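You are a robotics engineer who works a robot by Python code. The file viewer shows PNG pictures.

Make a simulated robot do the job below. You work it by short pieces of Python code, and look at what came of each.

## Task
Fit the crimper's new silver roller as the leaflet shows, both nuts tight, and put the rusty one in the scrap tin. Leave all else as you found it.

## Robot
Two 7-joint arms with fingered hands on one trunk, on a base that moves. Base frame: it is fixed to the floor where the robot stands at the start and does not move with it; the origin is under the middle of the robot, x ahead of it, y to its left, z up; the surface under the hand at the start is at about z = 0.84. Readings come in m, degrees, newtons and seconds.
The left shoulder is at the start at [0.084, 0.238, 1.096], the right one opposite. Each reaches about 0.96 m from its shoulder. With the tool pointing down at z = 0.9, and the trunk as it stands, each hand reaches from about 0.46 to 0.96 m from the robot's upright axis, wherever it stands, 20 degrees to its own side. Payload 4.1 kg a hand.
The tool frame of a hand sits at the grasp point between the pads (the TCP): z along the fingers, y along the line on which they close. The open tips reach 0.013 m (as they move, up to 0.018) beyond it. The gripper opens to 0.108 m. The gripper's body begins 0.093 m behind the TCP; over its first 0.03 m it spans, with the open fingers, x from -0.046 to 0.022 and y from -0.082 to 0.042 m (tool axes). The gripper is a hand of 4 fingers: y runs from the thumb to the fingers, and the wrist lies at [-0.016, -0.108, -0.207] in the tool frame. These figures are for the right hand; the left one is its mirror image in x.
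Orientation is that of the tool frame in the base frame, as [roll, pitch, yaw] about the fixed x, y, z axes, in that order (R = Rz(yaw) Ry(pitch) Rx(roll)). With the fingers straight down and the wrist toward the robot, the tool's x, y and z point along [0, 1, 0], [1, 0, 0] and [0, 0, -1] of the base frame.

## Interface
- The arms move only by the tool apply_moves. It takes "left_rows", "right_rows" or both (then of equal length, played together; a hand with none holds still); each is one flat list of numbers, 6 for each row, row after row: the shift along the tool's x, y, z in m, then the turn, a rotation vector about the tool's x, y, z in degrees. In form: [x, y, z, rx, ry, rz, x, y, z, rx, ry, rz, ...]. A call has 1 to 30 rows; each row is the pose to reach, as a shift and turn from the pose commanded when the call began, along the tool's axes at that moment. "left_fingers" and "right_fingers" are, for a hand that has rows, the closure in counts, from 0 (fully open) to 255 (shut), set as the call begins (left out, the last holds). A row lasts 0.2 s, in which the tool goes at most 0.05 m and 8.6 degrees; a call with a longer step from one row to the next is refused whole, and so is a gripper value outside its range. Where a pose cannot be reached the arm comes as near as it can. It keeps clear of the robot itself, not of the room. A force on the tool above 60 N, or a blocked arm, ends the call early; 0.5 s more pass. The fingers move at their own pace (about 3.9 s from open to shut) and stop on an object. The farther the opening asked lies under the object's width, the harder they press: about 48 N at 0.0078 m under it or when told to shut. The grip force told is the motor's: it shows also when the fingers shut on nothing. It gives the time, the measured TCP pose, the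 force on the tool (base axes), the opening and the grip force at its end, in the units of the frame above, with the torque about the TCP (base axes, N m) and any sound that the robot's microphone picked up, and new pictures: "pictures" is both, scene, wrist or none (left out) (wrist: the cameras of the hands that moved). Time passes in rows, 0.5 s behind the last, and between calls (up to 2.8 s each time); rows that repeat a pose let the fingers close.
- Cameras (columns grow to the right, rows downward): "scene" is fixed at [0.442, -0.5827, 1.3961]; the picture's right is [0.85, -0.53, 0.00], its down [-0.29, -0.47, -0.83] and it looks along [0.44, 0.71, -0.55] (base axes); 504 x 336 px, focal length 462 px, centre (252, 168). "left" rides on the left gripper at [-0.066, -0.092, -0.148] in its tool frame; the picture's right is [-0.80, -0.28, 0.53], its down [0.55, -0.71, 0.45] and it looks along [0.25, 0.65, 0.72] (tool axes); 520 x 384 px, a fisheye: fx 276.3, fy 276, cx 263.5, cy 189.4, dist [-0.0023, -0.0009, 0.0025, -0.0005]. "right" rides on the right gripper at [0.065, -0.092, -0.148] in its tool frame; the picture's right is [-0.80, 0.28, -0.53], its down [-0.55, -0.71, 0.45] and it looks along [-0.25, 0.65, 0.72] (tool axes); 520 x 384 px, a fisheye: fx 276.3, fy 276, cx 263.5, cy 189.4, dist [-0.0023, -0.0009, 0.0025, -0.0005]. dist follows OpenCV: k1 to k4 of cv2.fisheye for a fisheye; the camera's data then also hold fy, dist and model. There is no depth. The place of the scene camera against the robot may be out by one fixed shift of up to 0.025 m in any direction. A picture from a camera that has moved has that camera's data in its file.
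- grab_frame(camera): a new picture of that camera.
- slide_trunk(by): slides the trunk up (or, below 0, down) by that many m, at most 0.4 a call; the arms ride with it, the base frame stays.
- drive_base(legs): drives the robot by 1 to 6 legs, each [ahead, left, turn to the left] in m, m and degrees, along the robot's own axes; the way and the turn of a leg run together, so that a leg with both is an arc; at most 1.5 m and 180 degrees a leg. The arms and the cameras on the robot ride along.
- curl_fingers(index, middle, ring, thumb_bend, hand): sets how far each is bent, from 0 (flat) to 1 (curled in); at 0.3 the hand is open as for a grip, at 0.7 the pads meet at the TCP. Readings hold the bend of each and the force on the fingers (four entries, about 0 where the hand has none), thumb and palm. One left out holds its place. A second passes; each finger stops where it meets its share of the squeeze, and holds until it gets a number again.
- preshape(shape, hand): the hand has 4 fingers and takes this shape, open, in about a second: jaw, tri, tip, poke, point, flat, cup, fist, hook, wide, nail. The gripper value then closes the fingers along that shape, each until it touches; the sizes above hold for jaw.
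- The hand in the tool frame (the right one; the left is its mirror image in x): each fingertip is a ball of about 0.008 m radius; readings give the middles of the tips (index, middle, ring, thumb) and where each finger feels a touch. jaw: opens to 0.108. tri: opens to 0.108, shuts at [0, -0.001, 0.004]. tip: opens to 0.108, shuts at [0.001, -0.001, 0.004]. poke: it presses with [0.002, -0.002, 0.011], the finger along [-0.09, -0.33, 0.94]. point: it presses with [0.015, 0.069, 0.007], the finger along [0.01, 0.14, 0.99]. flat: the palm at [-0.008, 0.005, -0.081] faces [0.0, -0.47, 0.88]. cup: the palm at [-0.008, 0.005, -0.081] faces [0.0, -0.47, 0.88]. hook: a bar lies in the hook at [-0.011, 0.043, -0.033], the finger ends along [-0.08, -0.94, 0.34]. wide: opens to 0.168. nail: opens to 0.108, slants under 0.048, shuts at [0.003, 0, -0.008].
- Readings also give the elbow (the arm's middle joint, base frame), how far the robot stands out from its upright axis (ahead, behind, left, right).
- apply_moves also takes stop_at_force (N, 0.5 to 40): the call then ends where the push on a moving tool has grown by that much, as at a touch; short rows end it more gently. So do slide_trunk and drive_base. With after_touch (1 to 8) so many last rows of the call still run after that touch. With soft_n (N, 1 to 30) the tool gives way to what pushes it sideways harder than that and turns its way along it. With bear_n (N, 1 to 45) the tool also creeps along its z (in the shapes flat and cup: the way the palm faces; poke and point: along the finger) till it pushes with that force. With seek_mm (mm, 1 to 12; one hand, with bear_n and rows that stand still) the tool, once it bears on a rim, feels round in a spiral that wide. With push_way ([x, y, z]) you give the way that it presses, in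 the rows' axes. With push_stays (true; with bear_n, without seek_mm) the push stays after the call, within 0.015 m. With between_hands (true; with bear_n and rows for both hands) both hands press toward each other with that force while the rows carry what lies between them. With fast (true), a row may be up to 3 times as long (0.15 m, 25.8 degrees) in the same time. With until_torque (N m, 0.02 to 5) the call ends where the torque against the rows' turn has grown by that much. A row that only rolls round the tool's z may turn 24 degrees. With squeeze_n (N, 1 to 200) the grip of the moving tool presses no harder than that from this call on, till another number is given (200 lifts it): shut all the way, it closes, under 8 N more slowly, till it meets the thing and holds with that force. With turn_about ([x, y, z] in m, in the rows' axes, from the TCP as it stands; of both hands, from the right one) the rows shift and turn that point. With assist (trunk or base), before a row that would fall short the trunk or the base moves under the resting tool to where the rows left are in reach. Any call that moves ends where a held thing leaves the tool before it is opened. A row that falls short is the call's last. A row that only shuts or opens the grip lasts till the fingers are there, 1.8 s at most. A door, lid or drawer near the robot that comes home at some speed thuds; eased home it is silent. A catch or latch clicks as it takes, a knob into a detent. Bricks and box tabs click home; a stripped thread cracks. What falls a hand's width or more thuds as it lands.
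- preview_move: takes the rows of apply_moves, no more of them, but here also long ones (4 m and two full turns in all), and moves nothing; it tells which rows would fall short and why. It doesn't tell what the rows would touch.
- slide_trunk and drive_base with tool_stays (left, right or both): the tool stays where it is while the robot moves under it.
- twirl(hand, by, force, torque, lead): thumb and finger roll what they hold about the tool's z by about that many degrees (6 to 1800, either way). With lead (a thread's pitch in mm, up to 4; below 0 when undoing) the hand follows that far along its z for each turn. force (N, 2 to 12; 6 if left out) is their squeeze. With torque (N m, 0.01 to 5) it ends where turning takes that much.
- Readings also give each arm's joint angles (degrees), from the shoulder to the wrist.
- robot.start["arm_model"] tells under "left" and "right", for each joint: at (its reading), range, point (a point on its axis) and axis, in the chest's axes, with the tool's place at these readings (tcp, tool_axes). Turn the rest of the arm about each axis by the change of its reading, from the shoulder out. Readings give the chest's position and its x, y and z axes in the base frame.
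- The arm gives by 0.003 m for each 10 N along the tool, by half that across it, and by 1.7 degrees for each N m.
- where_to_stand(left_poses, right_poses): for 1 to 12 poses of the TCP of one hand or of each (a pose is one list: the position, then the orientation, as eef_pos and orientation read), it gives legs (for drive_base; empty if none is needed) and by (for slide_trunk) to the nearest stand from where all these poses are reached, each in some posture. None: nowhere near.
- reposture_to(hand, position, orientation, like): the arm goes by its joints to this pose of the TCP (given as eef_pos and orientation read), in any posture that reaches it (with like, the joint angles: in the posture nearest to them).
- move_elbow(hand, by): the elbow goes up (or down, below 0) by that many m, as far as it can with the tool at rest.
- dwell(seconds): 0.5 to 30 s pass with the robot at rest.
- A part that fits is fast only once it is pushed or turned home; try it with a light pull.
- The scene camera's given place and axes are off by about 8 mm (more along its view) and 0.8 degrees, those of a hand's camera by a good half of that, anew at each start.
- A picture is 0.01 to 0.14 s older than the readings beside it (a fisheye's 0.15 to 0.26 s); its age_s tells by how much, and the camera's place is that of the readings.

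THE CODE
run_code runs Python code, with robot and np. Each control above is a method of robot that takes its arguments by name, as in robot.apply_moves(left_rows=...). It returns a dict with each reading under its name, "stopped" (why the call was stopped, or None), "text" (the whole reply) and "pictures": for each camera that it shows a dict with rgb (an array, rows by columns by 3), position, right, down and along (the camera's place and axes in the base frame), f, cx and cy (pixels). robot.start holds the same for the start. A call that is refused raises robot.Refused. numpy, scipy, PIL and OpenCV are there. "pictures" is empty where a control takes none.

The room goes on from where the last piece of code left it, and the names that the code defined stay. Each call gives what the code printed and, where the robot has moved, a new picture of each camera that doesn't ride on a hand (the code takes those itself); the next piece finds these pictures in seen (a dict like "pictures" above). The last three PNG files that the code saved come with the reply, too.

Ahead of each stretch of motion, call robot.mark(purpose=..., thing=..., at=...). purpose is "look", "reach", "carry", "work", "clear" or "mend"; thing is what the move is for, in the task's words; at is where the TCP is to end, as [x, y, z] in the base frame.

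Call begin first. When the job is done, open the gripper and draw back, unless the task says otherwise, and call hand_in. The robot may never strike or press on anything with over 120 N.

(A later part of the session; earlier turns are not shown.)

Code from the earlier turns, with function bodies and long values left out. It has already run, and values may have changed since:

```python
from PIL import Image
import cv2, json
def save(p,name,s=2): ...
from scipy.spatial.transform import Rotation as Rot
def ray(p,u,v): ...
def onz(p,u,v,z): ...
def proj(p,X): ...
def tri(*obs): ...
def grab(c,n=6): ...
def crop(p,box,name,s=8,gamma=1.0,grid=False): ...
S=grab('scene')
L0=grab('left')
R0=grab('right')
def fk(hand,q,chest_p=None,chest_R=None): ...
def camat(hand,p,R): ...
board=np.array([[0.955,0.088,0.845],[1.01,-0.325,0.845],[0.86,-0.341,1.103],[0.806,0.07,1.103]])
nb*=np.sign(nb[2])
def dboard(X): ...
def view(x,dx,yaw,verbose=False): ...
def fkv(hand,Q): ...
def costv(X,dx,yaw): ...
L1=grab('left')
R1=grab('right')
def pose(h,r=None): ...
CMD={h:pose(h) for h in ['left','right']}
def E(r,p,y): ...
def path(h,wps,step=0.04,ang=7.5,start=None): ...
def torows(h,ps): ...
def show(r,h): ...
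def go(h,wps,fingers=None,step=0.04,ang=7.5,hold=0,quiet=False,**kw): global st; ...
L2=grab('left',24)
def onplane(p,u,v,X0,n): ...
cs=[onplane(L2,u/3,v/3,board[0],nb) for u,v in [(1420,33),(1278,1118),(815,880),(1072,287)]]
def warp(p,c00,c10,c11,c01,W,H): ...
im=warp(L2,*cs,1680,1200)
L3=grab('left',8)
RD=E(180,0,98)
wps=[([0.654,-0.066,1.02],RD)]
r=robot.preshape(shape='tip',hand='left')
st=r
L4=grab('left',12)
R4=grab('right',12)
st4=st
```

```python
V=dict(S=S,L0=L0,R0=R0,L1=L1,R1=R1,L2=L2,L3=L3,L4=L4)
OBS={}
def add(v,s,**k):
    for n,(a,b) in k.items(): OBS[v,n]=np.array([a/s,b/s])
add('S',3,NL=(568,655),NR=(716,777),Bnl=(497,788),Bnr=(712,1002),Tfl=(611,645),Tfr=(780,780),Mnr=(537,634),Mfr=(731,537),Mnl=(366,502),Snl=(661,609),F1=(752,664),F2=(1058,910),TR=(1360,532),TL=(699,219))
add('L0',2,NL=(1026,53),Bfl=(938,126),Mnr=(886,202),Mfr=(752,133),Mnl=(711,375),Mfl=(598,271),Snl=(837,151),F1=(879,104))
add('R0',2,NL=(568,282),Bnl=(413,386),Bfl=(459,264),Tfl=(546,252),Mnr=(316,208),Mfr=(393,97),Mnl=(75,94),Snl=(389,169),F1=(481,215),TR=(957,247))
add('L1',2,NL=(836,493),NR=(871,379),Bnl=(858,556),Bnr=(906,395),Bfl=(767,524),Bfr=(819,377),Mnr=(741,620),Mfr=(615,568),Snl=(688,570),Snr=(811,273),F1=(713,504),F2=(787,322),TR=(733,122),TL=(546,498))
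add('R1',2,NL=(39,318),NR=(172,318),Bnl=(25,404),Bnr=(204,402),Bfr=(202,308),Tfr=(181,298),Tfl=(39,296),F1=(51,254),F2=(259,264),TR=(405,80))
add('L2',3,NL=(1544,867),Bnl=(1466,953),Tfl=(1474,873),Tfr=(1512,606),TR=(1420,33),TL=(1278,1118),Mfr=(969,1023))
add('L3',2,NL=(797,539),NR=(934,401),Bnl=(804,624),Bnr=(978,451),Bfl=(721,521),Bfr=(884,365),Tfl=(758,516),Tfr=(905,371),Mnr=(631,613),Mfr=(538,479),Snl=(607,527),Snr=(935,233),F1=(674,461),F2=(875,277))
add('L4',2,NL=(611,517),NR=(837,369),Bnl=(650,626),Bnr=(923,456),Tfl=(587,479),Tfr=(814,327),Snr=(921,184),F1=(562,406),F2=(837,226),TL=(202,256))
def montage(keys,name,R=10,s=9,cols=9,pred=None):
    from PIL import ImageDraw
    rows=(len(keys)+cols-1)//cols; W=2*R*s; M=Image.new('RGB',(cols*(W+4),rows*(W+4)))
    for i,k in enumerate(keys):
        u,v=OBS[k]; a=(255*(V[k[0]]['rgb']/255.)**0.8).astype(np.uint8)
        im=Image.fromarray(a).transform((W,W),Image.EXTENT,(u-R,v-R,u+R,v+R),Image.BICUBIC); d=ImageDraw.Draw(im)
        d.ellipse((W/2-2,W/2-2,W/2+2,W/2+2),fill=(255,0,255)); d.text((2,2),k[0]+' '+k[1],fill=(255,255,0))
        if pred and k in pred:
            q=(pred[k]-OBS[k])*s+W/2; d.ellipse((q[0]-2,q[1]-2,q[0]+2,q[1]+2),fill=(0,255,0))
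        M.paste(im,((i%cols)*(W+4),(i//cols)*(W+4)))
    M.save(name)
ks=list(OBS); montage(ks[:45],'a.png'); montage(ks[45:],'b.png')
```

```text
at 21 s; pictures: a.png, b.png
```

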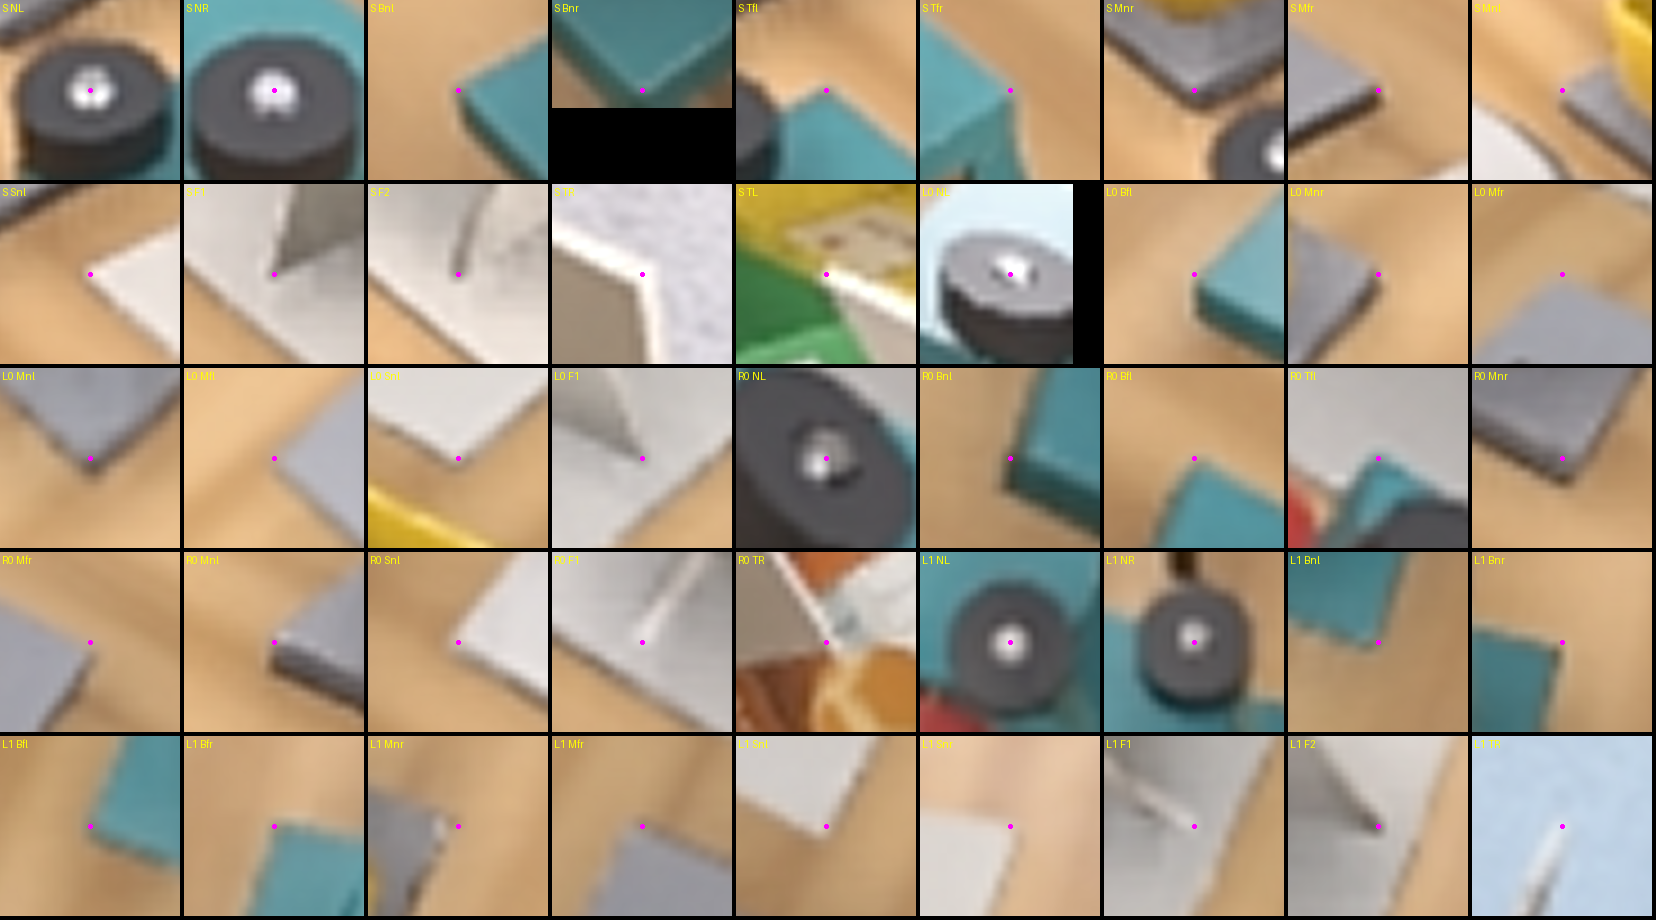

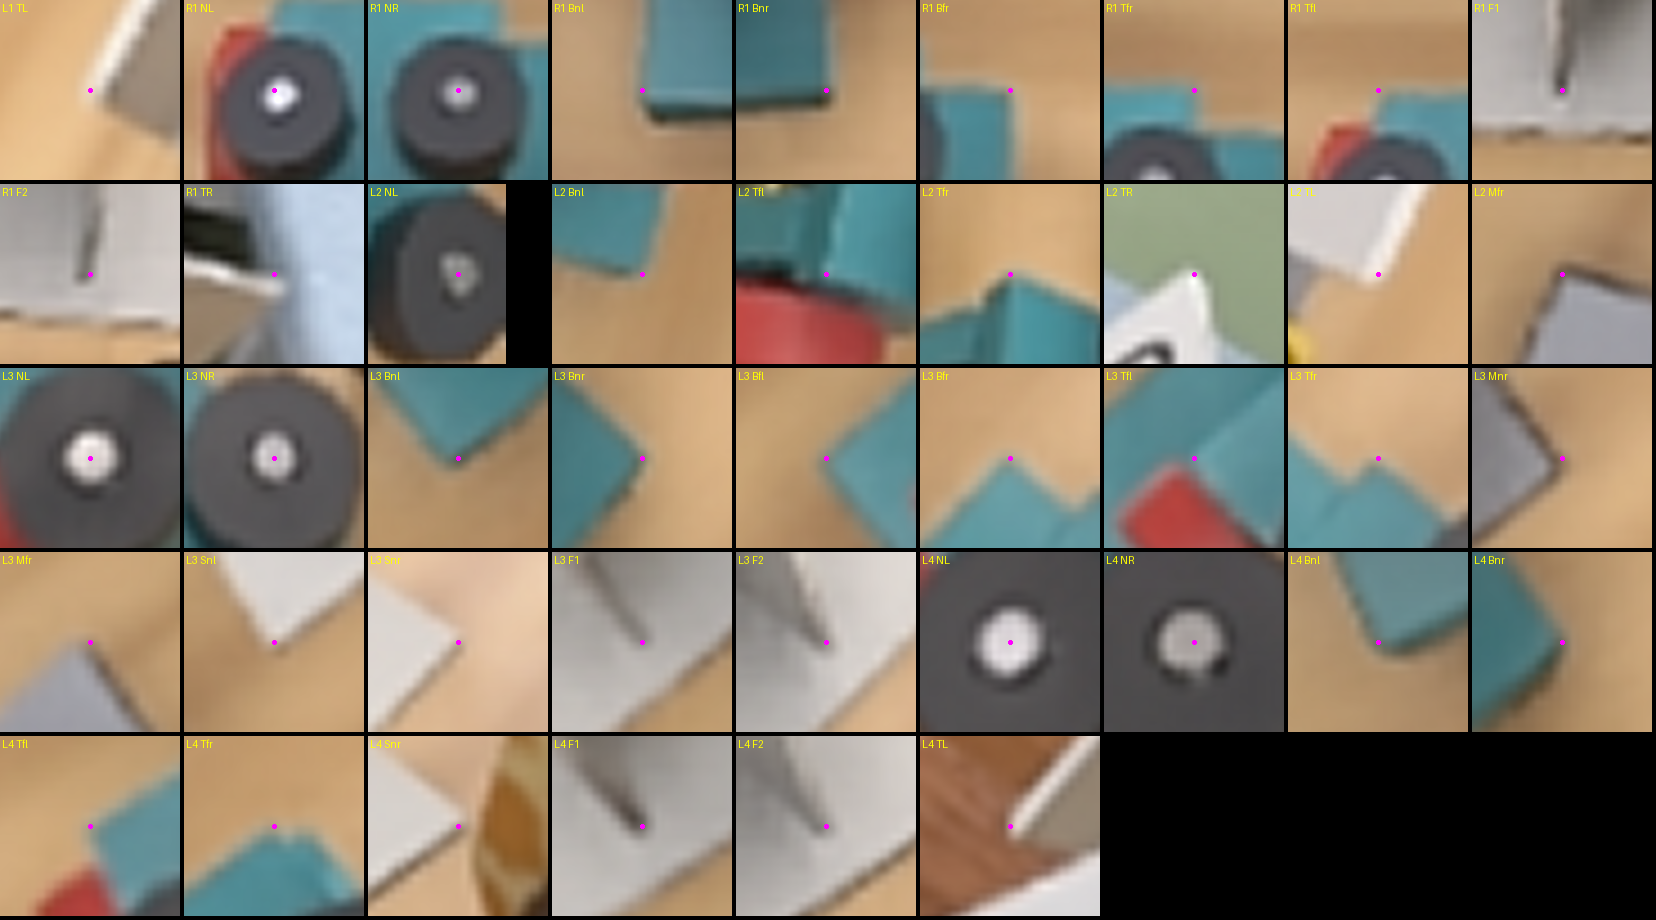

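```python
from scipy.optimize import least_squares
for k,d in {('S','Bnr'):(0,-.5),('S','Mnl'):(0,.4),('L0','Bfl'):(0,.7),('L0','Mnr'):(0,.3),('L0','Mfr'):(0,.3),('R0','Bnl'):(.5,.5),('R0','Mfr'):(.2,.7),('R0','Snl'):(-.9,.5),('L1','NR'):(0,-.6),('L1','Bnr'):(0,.7),('L1','Bnl'):(0,.6),('L1','Bfl'):(0,.8),('L1','Bfr'):(0,-.5),('L1','Mnr'):(-.9,-.5),('L1','Mfr'):(-.8,-.6),('L1','Snl'):(0,1.2),('L1','Snr'):(.8,-.5),('R1','NL'):(.6,.4),('R1','NR'):(.2,.1),('R1','Bnl'):(0,1),('R1','F2'):(-.8,.5),('L2','NL'):(.3,0),('L3','NL'):(0,-.2),('L3','NR'):(0,-.2),('L3','Bnl'):(-.4,.6),('L3','Tfr'):(0,.4),('L3','Mnr'):(-.5,1),('L3','Mfr'):(-1,.2),('L3','Snl'):(.3,1),('L3','Snr'):(.2,-.5),('L3','F2'):(0,.8),('L4','NL'):(-.1,-.1),('L4','NR'):(-.4,-.2),('L4','Bnl'):(0,.3),('L4','Bnr'):(0,-.5),('L4','Tfl'):(0,.3),('L4','Snr'):(.6,0),('L4','F1'):(.3,.6),('L4','F2'):(0,.6)}.items(): OBS[k]=OBS[k]+d
for k in list(OBS):
    if k[1] in('TR','TL'): del OBS[k]
def corr(p,e):
    A=np.array([p['right'],p['down'],p['along']]).T; U,_,Vt=np.linalg.svd(A); A=U@Vt
    q=dict(p); q['position']=np.array(p['position'])+A@e[:3]; A=A@Rot.from_rotvec(e[3:6]).as_matrix()
    q['right'],q['down'],q['along']=A.T; return q
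TOOLOBS=[]
def BA():
    global CAL,PT,VC
    names=sorted({k[1] for k in OBS if sum(1 for j in OBS if j[1]==k[1])>1}); vs=list(V)
    X0=[tri(*[(V[v],*OBS[v,n]) for v in vs if (v,n) in OBS])[0] for n in names]
    def unpack(x):
        cal=dict(S=x[0:6],L=x[6:12],R=x[12:18]); pv=x[18:18+6*len(vs)].reshape(-1,6); pts=x[18+6*len(vs):].reshape(-1,3)
        return cal,pv,dict(zip(names,pts)),{v:corr(V[v],cal[v[0]]+(pv[i] if v[0]!='S' else 0)) for i,v in enumerate(vs)}
    def f(x):
        cal,pv,pts,vc=unpack(x); r=[]
        for (v,n),uv in OBS.items():
            if n in pts: r+=list((proj(vc[v],pts[n])-uv)/(0.35 if n[0]=='N' else 0.5))
        for h,X,uv,sg in TOOLOBS: r+=list((proj(corr(TOOLCAM[h],cal[h[0].upper()]),X)-uv)/sg)
        r+=list(cal['S']/np.r_[[.015]*3,[.01]*3])
        for c in 'LR': r+=list(cal[c]/np.r_[[.003]*3,[.006]*3])
        r+=list((pv/np.r_[[.0008]*3,[.002]*3]).ravel()); return np.array(r)
    s=least_squares(f,np.r_[np.zeros(18+6*len(vs)),np.ravel(X0)],loss='soft_l1',x_scale=0.001)
    CAL,pv,PT,VC=unpack(s.x); C=np.linalg.inv(s.jac.T@s.jac); sd=np.sqrt(np.diag(C))
    print('rms',np.sqrt(np.mean(s.fun**2))); print(CAL); print('sdL',sd[6:12]); 
    for v,e in zip(vs,pv): print(v,e)
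    for i,n in enumerate(names): print(n,PT[n],sd[18+6*len(vs)+3*i:][:3])
BA()
print(L4['position'],st4['left_eef_pos'],st4['left_orientation'])
g=robot.grab_frame(camera='left'); print(g.keys())
```

```text
rms 0.6110872137985616
{'S': array([ 0.0033,  0.0054, -0.0074,  0.013 ,  0.0007,  0.0047]), 'L': array([ 0.0024,  0.0015, -0.0018, -0.0049, -0.0035, -0.0012]), 'R': array([-0.0042, -0.0022,  0.0073, -0.0059,  0.0041,  0.    ])}
sdL [0.0024 0.0024 0.0027 0.0035 0.0036 0.0026]
S [-0.  0. -0.  0.  0.  0.]
L0 [ 0.0001  0.0004 -0.     -0.0021  0.0003  0.0006]
R0 [-0.0003 -0.0001  0.0002 -0.0001 -0.0001 -0.0001]
L1 [-0.0003 -0.0003  0.0009  0.0013 -0.0028  0.0012]
R1 [ 0.0001  0.     -0.     -0.0004  0.0005  0.0001]
L2 [ 0.0003 -0.     -0.0009  0.0001  0.004  -0.0003]
L3 [-0.0003 -0.0004  0.0001  0.0002 -0.0014 -0.0009]
L4 [ 0.0003  0.0004 -0.0002 -0.0003  0.0004 -0.0006]
Bfl [ 0.7242 -0.0224  0.8479] [0.0022 0.0023 0.0035]
Bfr [ 0.7523 -0.2087  0.8467] [0.003  0.0025 0.0051]
Bnl [ 0.6171 -0.0384  0.8466] [0.002  0.0022 0.0034]
Bnr [ 0.6449 -0.2242  0.8481] [0.0021 0.0022 0.0036]
F1 [ 0.7982 -0.0146  0.8387] [0.0023 0.0023 0.0035]
F2 [ 0.8269 -0.2652  0.8384] [0.0026 0.0024 0.0039]
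Mfr [0.8611 0.1119 0.8424] [0.0021 0.0024 0.0035]
Mnl [0.6558 0.2938 0.8414] [0.0023 0.0025 0.0036]
Mnr [0.6955 0.0813 0.8421] [0.0021 0.0023 0.0034]
NL [ 0.6553 -0.0672  0.9446] [0.0019 0.0021 0.0032]
NR [ 0.6728 -0.1859  0.9455] [0.002  0.0021 0.0033]
Snl [0.7781 0.0674 0.838 ] [0.0022 0.0024 0.0035]
Snr [ 0.8267 -0.3512  0.835 ] [0.0043 0.0044 0.0065]
Tfl [ 0.6859 -0.0539  0.929 ] [0.0019 0.0022 0.0032]
Tfr [ 0.706  -0.1894  0.929 ] [0.0021 0.0022 0.0034]
[ 0.5671 -0.1446  1.1683] [0.6507, -0.0669, 1.0203] [-179.8, -0.2, 97.9]
dict_keys(['stopped', 'text', 'taken', 'pictures'])
at 23 s; pictures: none, as the robot has not moved
```

```python
from PIL import ImageDraw
TOOLCAM={}
for h,sg in [('left',1),('right',-1)]:
    d={k:v for k,v in L0.items() if k!='rgb'}; d['position']=np.array([-0.0655*sg,-0.0923,-0.148]); d['right']=np.array([-0.798,-0.284*sg,0.532*sg]); d['down']=np.array([0.549*sg,-0.707,0.4465]); d['along']=np.array([0.249*sg,0.648,0.72]); TOOLCAM[h]=d
def sphere(p,X,r,n=24):
    X=np.array(X); d=X-p['position']; d/=np.linalg.norm(d); a=np.cross(d,[0.3,0.5,0.1]); a/=np.linalg.norm(a); b=np.cross(d,a); t=np.linspace(0,2*np.pi,n)[:,None]
    return X+r*(a*np.cos(t)+b*np.sin(t))
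def circ(X,r,ax=(0,0,1),n=36):
    d=np.array(ax,float); a=np.cross(d,[0.3,0.5,0.1]); a/=np.linalg.norm(a); b=np.cross(d,a); t=np.linspace(0,2*np.pi,n)[:,None]
    return np.array(X)+r*(a*np.cos(t)+b*np.sin(t))
def seg(a,b,n=15): return np.linspace(np.array(a),np.array(b),n)
COL=[(255,0,255),(0,255,0),(255,255,0),(0,128,255),(255,0,0),(255,255,255)]
def over(img,cam,sets,box,name=None,s=8,gamma=0.7):
    im=crop(img,box,None,s,gamma); d=ImageDraw.Draw(im)
    for i,X in enumerate(sets):
        for u,v in (proj(cam,np.atleast_2d(X))-box[:2])*s: d.ellipse((u-1.3,v-1.3,u+1.3,v+1.3),fill=COL[i%6])
    if name: im.save(name)
    return im
def cat(ims,name):
    M=Image.new('RGB',(sum(i.width+4 for i in ims),max(i.height for i in ims))); x=0
    for i in ims: M.paste(i,(x,0)); x+=i.width+4
    M.save(name)
tc=corr(TOOLCAM['left'],CAL['L']); tr=corr(TOOLCAM['right'],CAL['R'])
f4=[sphere(tc,x,0.008) for x in st4['left_fingertips']]; f0=[sphere(tc,x,0.008) for x in robot.start['left_fingertips']]; fr=[sphere(tr,x,0.008) for x in robot.start['right_fingertips']]
cat([over(L4,tc,f4,(220,150,270,200),s=11),over(L0,tc,f0,(220,150,270,200),s=11),over(L0,tc,f0,(260,295,310,345),s=11)],'a.png')
cat([over(R0,tr,fr,(262,155,332,215),s=11),over(R1,tr,fr,(225,305,285,365),s=11)],'b.png')
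```

```text
at 23 s; pictures: a.png, b.png
```

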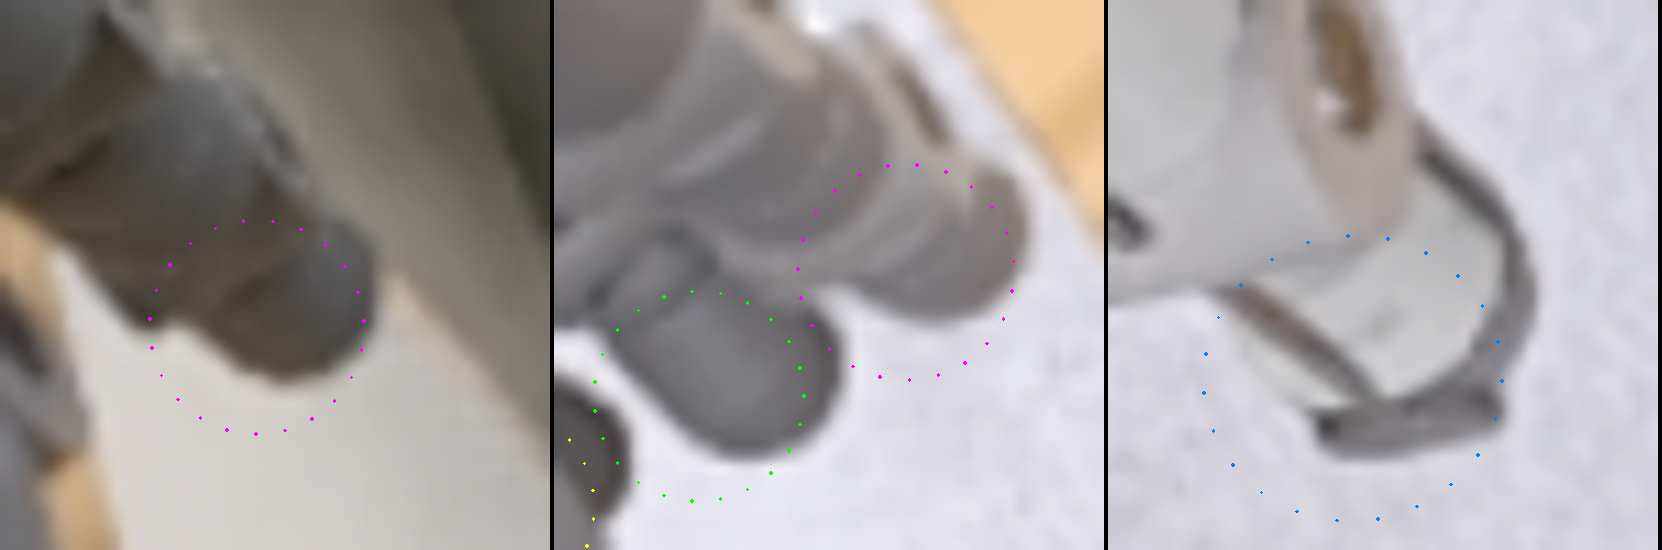

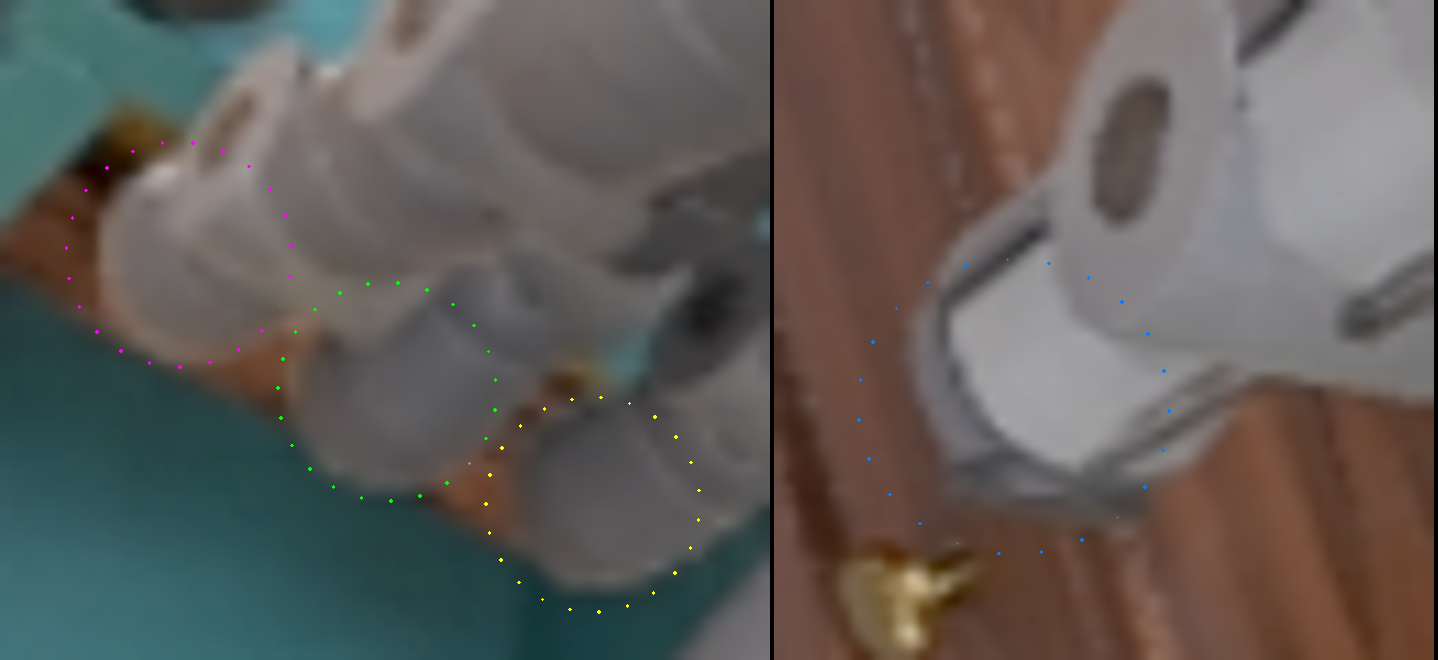

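```python
lt=robot.start['left_fingertips']; rt=robot.start['right_fingertips']
TOOLOBS=[('left',st4['left_fingertips'][0],np.array([245.9,176.4]),0.9),('left',lt[0],np.array([254.8,171.1]),0.9),('left',lt[1],np.array([237.8,183.5]),0.9),('left',lt[3],np.array([287,324.5]),2),
('right',rt[0],np.array([279.7,179.1]),0.9),('right',rt[1],np.array([297,190.9]),0.9),('right',rt[2],np.array([317.5,200.]),0.9),('right',rt[3],np.array([250.1,339.1]),2)]
BA()
ev=PT['NL']-PT['NR']; print(np.linalg.norm(ev),np.degrees(np.arctan2(ev[1],ev[0])))
def nutsets(N,top=0.002,h=0.012,r=0.014): return [circ(N-[0,0,top],r),circ(N-[0,0,top+h],r),circ(N,0.003)]
def boxat(cam,X,R):
    u,v=proj(cam,X); return (int(u-R),int(v-R),int(u-R)+2*R,int(v-R)+2*R)
cat([over(V[v],VC[v],nutsets(PT[n]),boxat(VC[v],PT[n],24),s=9,gamma=0.55) for v,n in [('S','NR'),('R0','NL'),('L4','NL'),('L2','NL')]],'a.png')
```

```text
rms 0.6509414442516301
{'S': array([ 0.0007,  0.0026, -0.0075,  0.0113,  0.0003,  0.0049]), 'L': array([-0.0003,  0.0038, -0.0031, -0.0057, -0.0021, -0.0021]), 'R': array([-0.0058, -0.0026,  0.0039, -0.0071,  0.0048, -0.0013])}
sdL [0.0008 0.0009 0.0014 0.0033 0.0031 0.0023]
S [-0.  0. -0.  0. -0. -0.]
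L0 [ 0.0001  0.0005 -0.     -0.0025  0.0003  0.0008]
R0 [-0.0007 -0.0004  0.0003  0.0002 -0.0005 -0.0002]
L1 [-0.0001 -0.0004  0.0005  0.0015 -0.0013  0.001 ]
R1 [ 0.0001  0.0002 -0.0001 -0.0006  0.0007 -0.0002]
L2 [ 0.0005 -0.0001 -0.0009  0.0001  0.0076 -0.0007]
L3 [-0.0003 -0.0005  0.0001  0.0004 -0.0013 -0.0009]
L4 [ 0.0002  0.0001 -0.0001  0.      0.0002 -0.0005]
Bfl [ 0.7223 -0.0199  0.8488] [0.0016 0.0011 0.0022]
Bfr [ 0.7504 -0.2063  0.8477] [0.0026 0.0015 0.0043]
Bnl [ 0.615  -0.0359  0.8477] [0.0012 0.001  0.0019]
Bnr [ 0.643  -0.2219  0.8493] [0.0014 0.0011 0.0024]
F1 [ 0.7963 -0.012   0.8395] [0.0017 0.0011 0.0021]
F2 [ 0.8251 -0.2628  0.8395] [0.0021 0.0013 0.0027]
Mfr [0.8595 0.1146 0.8427] [0.0014 0.0013 0.0021]
Mnl [0.6536 0.2966 0.842 ] [0.0016 0.0013 0.0023]
Mnr [0.6935 0.0839 0.8428] [0.0014 0.0011 0.0019]
NL [ 0.6534 -0.0646  0.9457] [0.0011 0.0008 0.0015]
NR [ 0.6709 -0.1834  0.9467] [0.0013 0.0009 0.0019]
Snl [0.7761 0.07   0.8387] [0.0016 0.0012 0.0021]
Snr [ 0.8245 -0.3486  0.8369] [0.0039 0.0037 0.0058]
Tfl [ 0.6841 -0.0513  0.9301] [0.0012 0.0008 0.0016]
Tfr [ 0.7041 -0.187   0.9302] [0.0014 0.0009 0.002 ]
0.12007746385601431 98.40865442780265
at 23 s; pictures: a.png
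```

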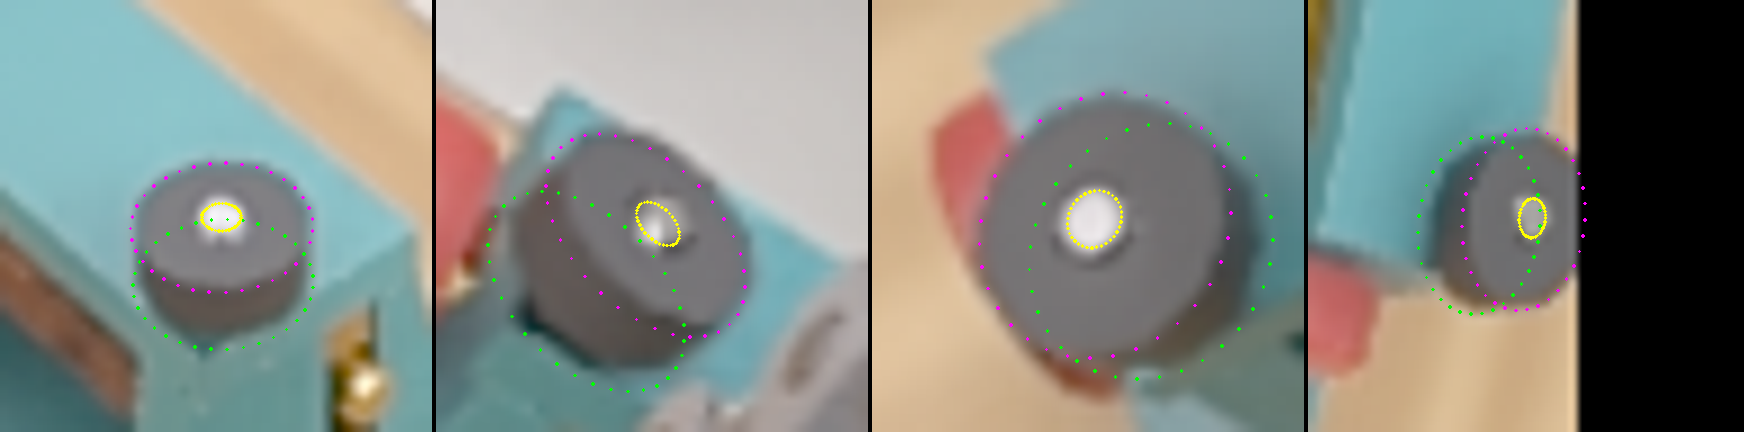

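```python
def tcp_from_cam(h,p):
    A=np.array([p['right'],p['down'],p['along']]).T; t=TOOLCAM[h]; Bm=np.array([t['right'],t['down'],t['along']]).T
    U,_,Vt=np.linalg.svd(A@Bm.T); R=U@Vt
    return np.array(p['position'])-R@t['position'],R
def eul(R): return Rot.from_matrix(R).as_euler('xyz',degrees=True).round(2)
p,R=tcp_from_cam('left',L4); print(p,eul(R))
CMD['left']=(np.array([0.6508,-0.0665,1.020]),E(-179.8,-0.25,97.9))
RD=E(180,0,98.4)
EY=np.array([np.cos(np.radians(98.4)),np.sin(np.radians(98.4)),0]); EX=np.array([EY[1],-EY[0],0]); EZ=np.array([0,0,1.])
NL=np.array([0.6534,-0.0646,0.946]); NR=np.array([0.6709,-0.1834,0.946])
def atz(X,z): return np.array([X[0],X[1],z])
robot.mark(purpose='reach',thing='left nut',at=[0.653,-0.065,0.948])
r=go('left',[(atz(NL,0.968),RD)],fingers=150,step=0.011); print(r['left_fingertips'])
def cam(c,n=6):
    p=grab(c,n); return corr(p,CAL[c[0].upper()])|{'raw':p}
L5=cam('left'); print(tcp_from_cam('left',L5['raw'])[0])
def tipsw(h='left',r=None):
    r=r or st; p,R=pose(h,r); return p+np.array(r[h+'_fingertips'])@R.T
print(tipsw())
over(L5,L5,nutsets(NL,0.0015,0.01,0.0135),(200,160,360,320),'a.png',6)
```

```text
[ 0.6494 -0.0665  1.0205] [-179.95   -0.24   97.82]
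t 24.6 stop None pos [0.6531, -0.0649, 0.9687] [179.9, 0.1, 98.3] F [0.5, 0.0, -1.0] T [0.03, 0.0, 0.01] w 0.044 g 0.1 ff [0.1, 0.0, 0.0, 0.0, 0.0, 0.1] q [34.6, 48.7, -58.0, 124.0, 18.4, -105.3, 105.0] elb [0.5351, 0.2773, 1.1371]
  >> ["left joints allow a turn about the tool's z of: [100.0, -50.0]"]
[[0.0, 0.0261, 0.0044], [0.0089, -0.0037, -0.0504], [0.0274, -0.008, -0.0595], [0.0028, -0.0316, 0.0029]]
[ 0.6549 -0.0648  0.9685]
[[ 0.6789 -0.0611  0.9643]
 [ 0.6481 -0.0566  1.0191]
 [ 0.6411 -0.0389  1.0281]
 [ 0.6214 -0.0667  0.9657]]
at 25 s; pictures: scene, a.png
```

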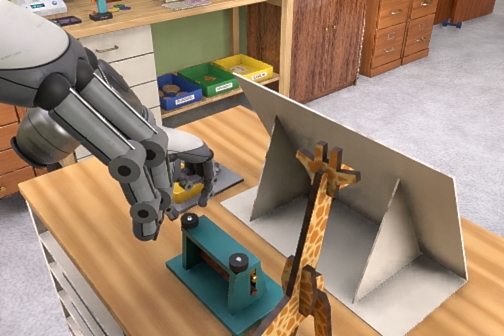

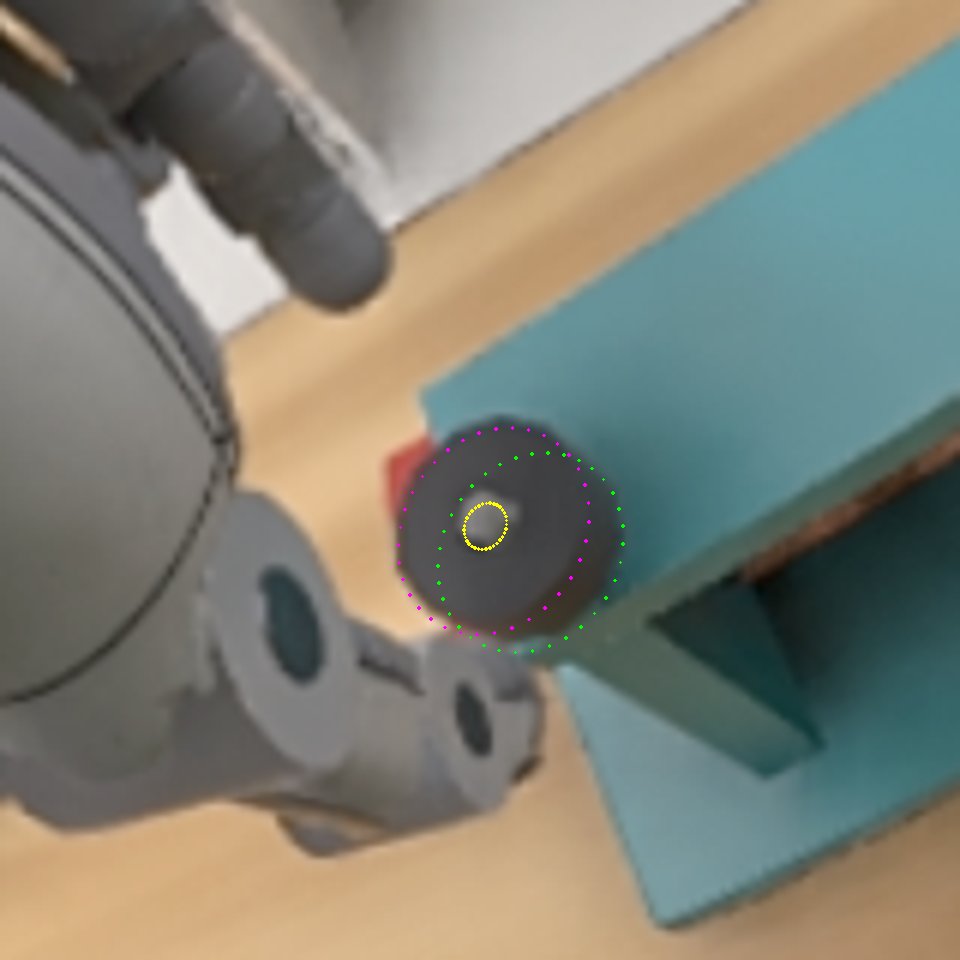

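```python
GO=0.002*EX-0.0005*EY
PNL=atz(NL+GO,0.9445)
r=go('left',[(PNL,RD)],step=0.008)
L6=cam('left'); S6=cam('scene',8); R6=cam('right',8)
robot.mark(purpose='work',thing='left nut',at=list(PNL))
r=robot.twirl(hand='left',by=-720,force=8,lead=-1.5); st=r; show(r,'left'); print(r['left_fingertips'])
L7=cam('left'); S7=cam('scene',8); R7=cam('right',8)
cat([over(x,x,nutsets(NL,0.0015,0.01,0.0135),(210,180,340,310),None,6) for x in (L6,L7)],'a.png')
cat([crop(x,(160,190,230,260),None,10,0.7) for x in (S6,S7)],'b.png')
```

```text
t 25.7 stop None pos [0.6583, -0.0635, 0.9445] [179.8, 0.0, 98.3] F [0.4, 0.5, 0.7] T [0.03, -0.03, -0.01] w 0.0444 g 0.3 ff [0.3, 0.1, 0.1, 0.0, 0.1, 0.0] q [33.5, 48.2, -59.8, 121.0, 16.3, -102.0, 105.5] elb [0.5281, 0.2767, 1.1302]
  >> ["left joints allow a turn about the tool's z of: [100.0, -50.0]"]
t 34.4 stop the jaws are shut, and hold nothing pos [0.6584, -0.0631, 0.9449] [179.1, 0.2, 97.7] F [-0.1, 1.5, 0.6] T [-0.03, -0.02, -0.06] w 0.0323 g 8.0 ff [8.8, 0.0, 0.0, 0.0, 7.3, 0.0] q [33.4, 48.4, -60.3, 121.2, 15.3, -101.6, 105.4] elb [0.5312, 0.2794, 1.1343]
  >> ['fingers rolled: 0.0', 'strokes: 0', 'stopped: the jaws are shut, and hold nothing']
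[[0.0003, 0.0258, 0.0049], [0.0083, -0.002, -0.0641], [0.0261, -0.0045, -0.0708], [0.0019, -0.0249, 0.0027]]
at 38 s; pictures: scene, a.png, b.png
```

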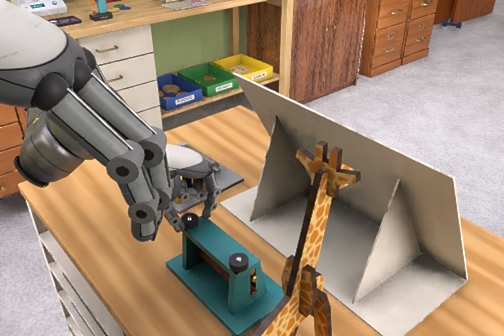

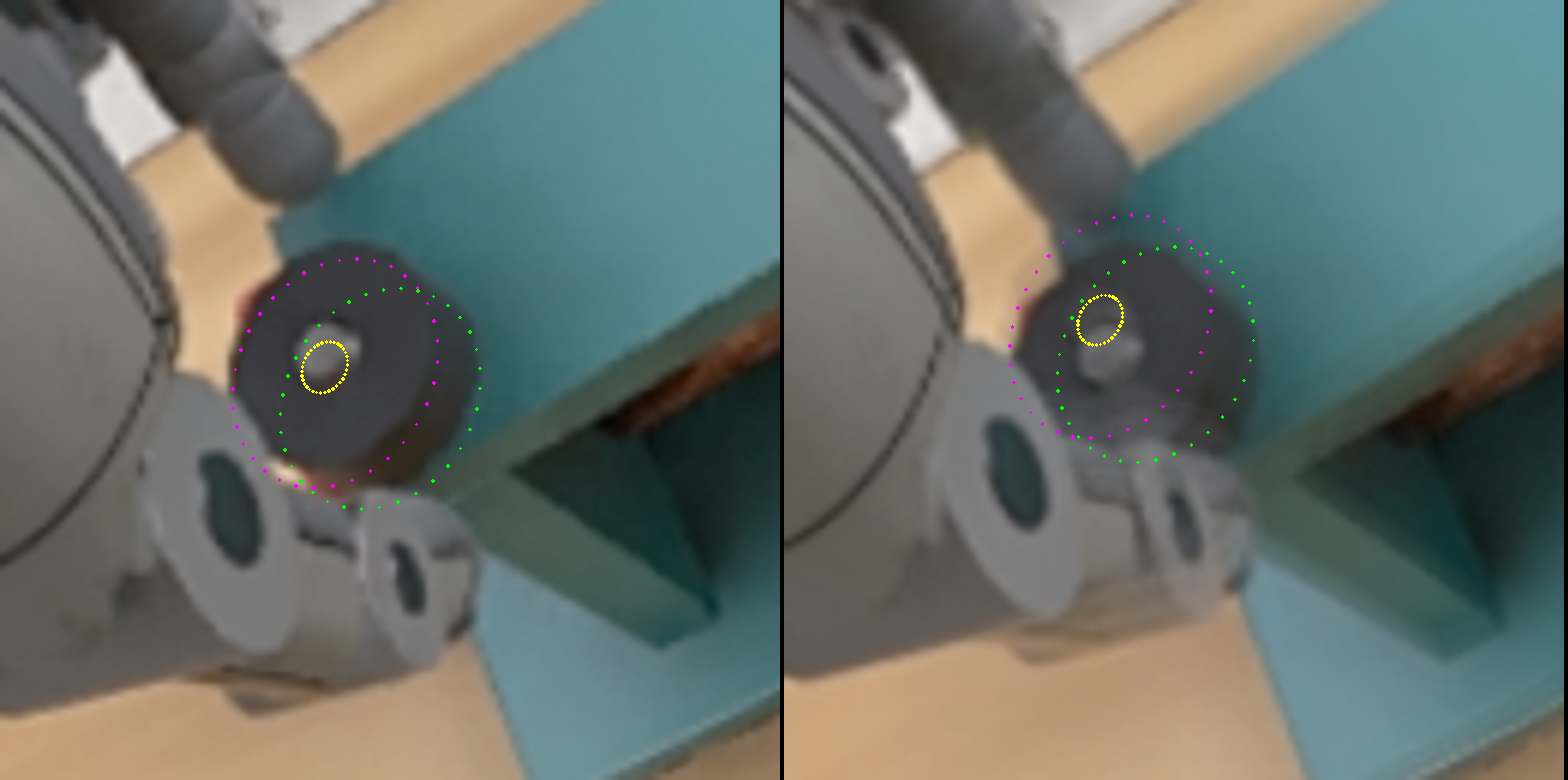

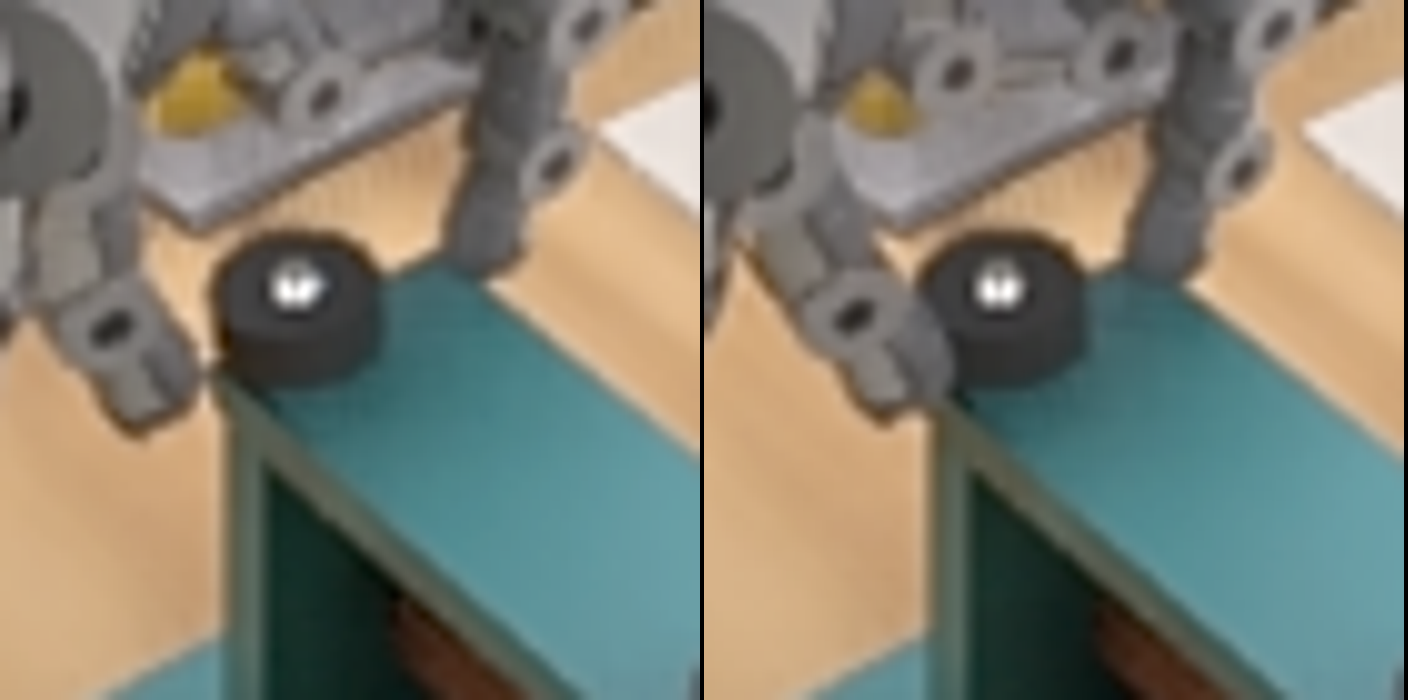

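```python
print(r['text'])
r=robot.dwell(seconds=0.5); st=r; print(r['text']); print(tipsw())
L7=cam('left'); S7=cam('scene',8); R7=cam('right',8)
print(tcp_from_cam('left',L6['raw'])[0],tcp_from_cam('left',L7['raw'])[0])
cat([over(x,x,nutsets(NL,0.0015,0.01,0.0135),(210,180,340,310),None,6) for x in (L6,L7)],'a.png')
cat([crop(x,(160,190,230,260),None,10,0.7) for x in (S6,S7)],'b.png')
```

```text
t: 34.4
left_eef_pos: [0.6584, -0.0631, 0.9449]
left_orientation: [179.1, 0.2, 97.7]
left_wrist_force: [-0.1, 1.5, 0.6]
left_mean force: [0.16, 1.03, 0.3]
left_ft_torque: [-0.03, -0.02, -0.06]
left_grip_width: 0.0323
left_grasp_force: 8.0
left_shape: tip
left_bend: [0.56, 1.0, 1.0, 0.58]
left_finger forces: [8.8, 0.0, 0.0, 0.0, 7.3, 0.0]
left_fingertips: [[0.0003, 0.0258, 0.0049], [0.0083, -0.002, -0.0641], [0.0261, -0.0045, -0.0708], [0.0019, -0.0249, 0.0027]]
left_touch: [[0.0049, 0.0268, 0.0124], -, -, [-0.0003, -0.0192, 0.0026]]
left_joint angles: [33.4, 48.4, -60.3, 121.2, 15.3, -101.6, 105.4]
left_elbow: [0.5312, 0.2794, 1.1343]
right_eef_pos: [0.4539, -0.3271, 1.2226]
right_orientation: [-179.9, 0.2, 60.0]
right_wrist_force: [-0.5, -0.1, 0.0]
right_mean force: [0.33, -0.03, -0.05]
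right_ft_torque: [-0.01, -0.02, 0.03]
right_grip_width: 0.108
right_grasp_force: 0.1
right_shape: jaw
right_bend: [0.3, 0.3, 0.3, 0.3]
right_finger forces: [0.1, 0.1, 0.0, 0.1, 0.1, 0.1]
right_fingertips: [[0.0089, 0.0611, 0.0035], [-0.0103, 0.0622, 0.0036], [-0.028, 0.062, 0.0004], [-0.0071, -0.0612, 0.0022]]
right_joint angles: [84.1, 51.1, -56.4, 121.3, -114.9, 98.4, -97.5]
right_elbow: [0.1931, -0.5763, 1.4003]
trunk travel left (down, up): [-0.848, 0.092]
robot x, y, heading: [0.0397, 0.0004, -30.0]
stands out: [0.612, 0.289, 0.562, 0.493]
chest position: [0.047, -0.0028, 1.3405]
chest axes: [[0.8646, -0.5024, -0.0038], [0.5024, 0.8646, -0.0006], [0.0036, -0.0014, 1.0]]
fingers rolled: 0.0
strokes: 0
stopped: the jaws are shut, and hold nothing
t: 40.9
left_eef_pos: [0.654, -0.0646, 0.943]
left_orientation: [179.2, 0.1, 97.3]
left_wrist_force: [-11.7, 3.2, -3.3]
left_mean force: [-11.75, 2.15, -3.01]
left_ft_torque: [0.02, -0.08, -0.16]
left_grip_width: 0.0356
left_grasp_force: 48.1
left_shape: tip
left_bend: [0.53, 1.0, 1.0, 0.59]
left_finger forces: [30.0, 0.0, 0.0, 0.0, 39.1, 0.1]
left_fingertips: [[0.0004, 0.03, 0.0024], [0.0084, -0.0024, -0.0623], [0.0261, -0.0045, -0.0708], [0.0014, -0.0192, 0.0022]]
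left_touch: [[0.0049, 0.0318, 0.0113], -, -, [0.0001, -0.0136, 0.0022]]
left_joint angles: [33.2, 48.3, -60.5, 121.4, 15.3, -101.5, 105.3]
left_elbow: [0.5307, 0.2786, 1.1308]
right_eef_pos: [0.4535, -0.3283, 1.2218]
right_orientation: [-179.9, 0.2, 60.0]
right_wrist_force: [-0.4, 0.6, 0.4]
right_mean force: [0.45, 0.18, -0.04]
right_ft_torque: [0.0, 0.03, 0.02]
right_grip_width: 0.108
right_grasp_force: 0.1
right_shape: jaw
right_bend: [0.3, 0.3, 0.3, 0.3]
right_finger forces: [0.0, 0.1, 0.1, 0.0, 0.1, 0.0]
right_fingertips: [[0.0089, 0.0611, 0.0035], [-0.0103, 0.0622, 0.0036], [-0.028, 0.062, 0.0004], [-0.0071, -0.0612, 0.0022]]
right_joint angles: [84.0, 51.1, -56.4, 121.2, -115.0, 98.3, -97.7]
right_elbow: [0.1931, -0.5763, 1.4003]
trunk travel left (down, up): [-0.848, 0.092]
robot x, y, heading: [0.0397, 0.0004, -30.0]
stands out: [0.614, 0.289, 0.561, 0.493]
chest position: [0.044, -0.0017, 1.3399]
chest axes: [[0.8646, -0.5024, -0.0025], [0.5024, 0.8646, 0.0], [0.0021, -0.0012, 1.0]]
[[ 0.6837 -0.0604  0.941 ]
 [ 0.6497 -0.0566  1.0052]
 [ 0.6452 -0.0393  1.0137]
 [ 0.6348 -0.0657  0.9405]]
[ 0.658  -0.0646  0.9438] [ 0.6505 -0.0639  0.9439]
at 45 s; pictures: scene, a.png, b.png
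```

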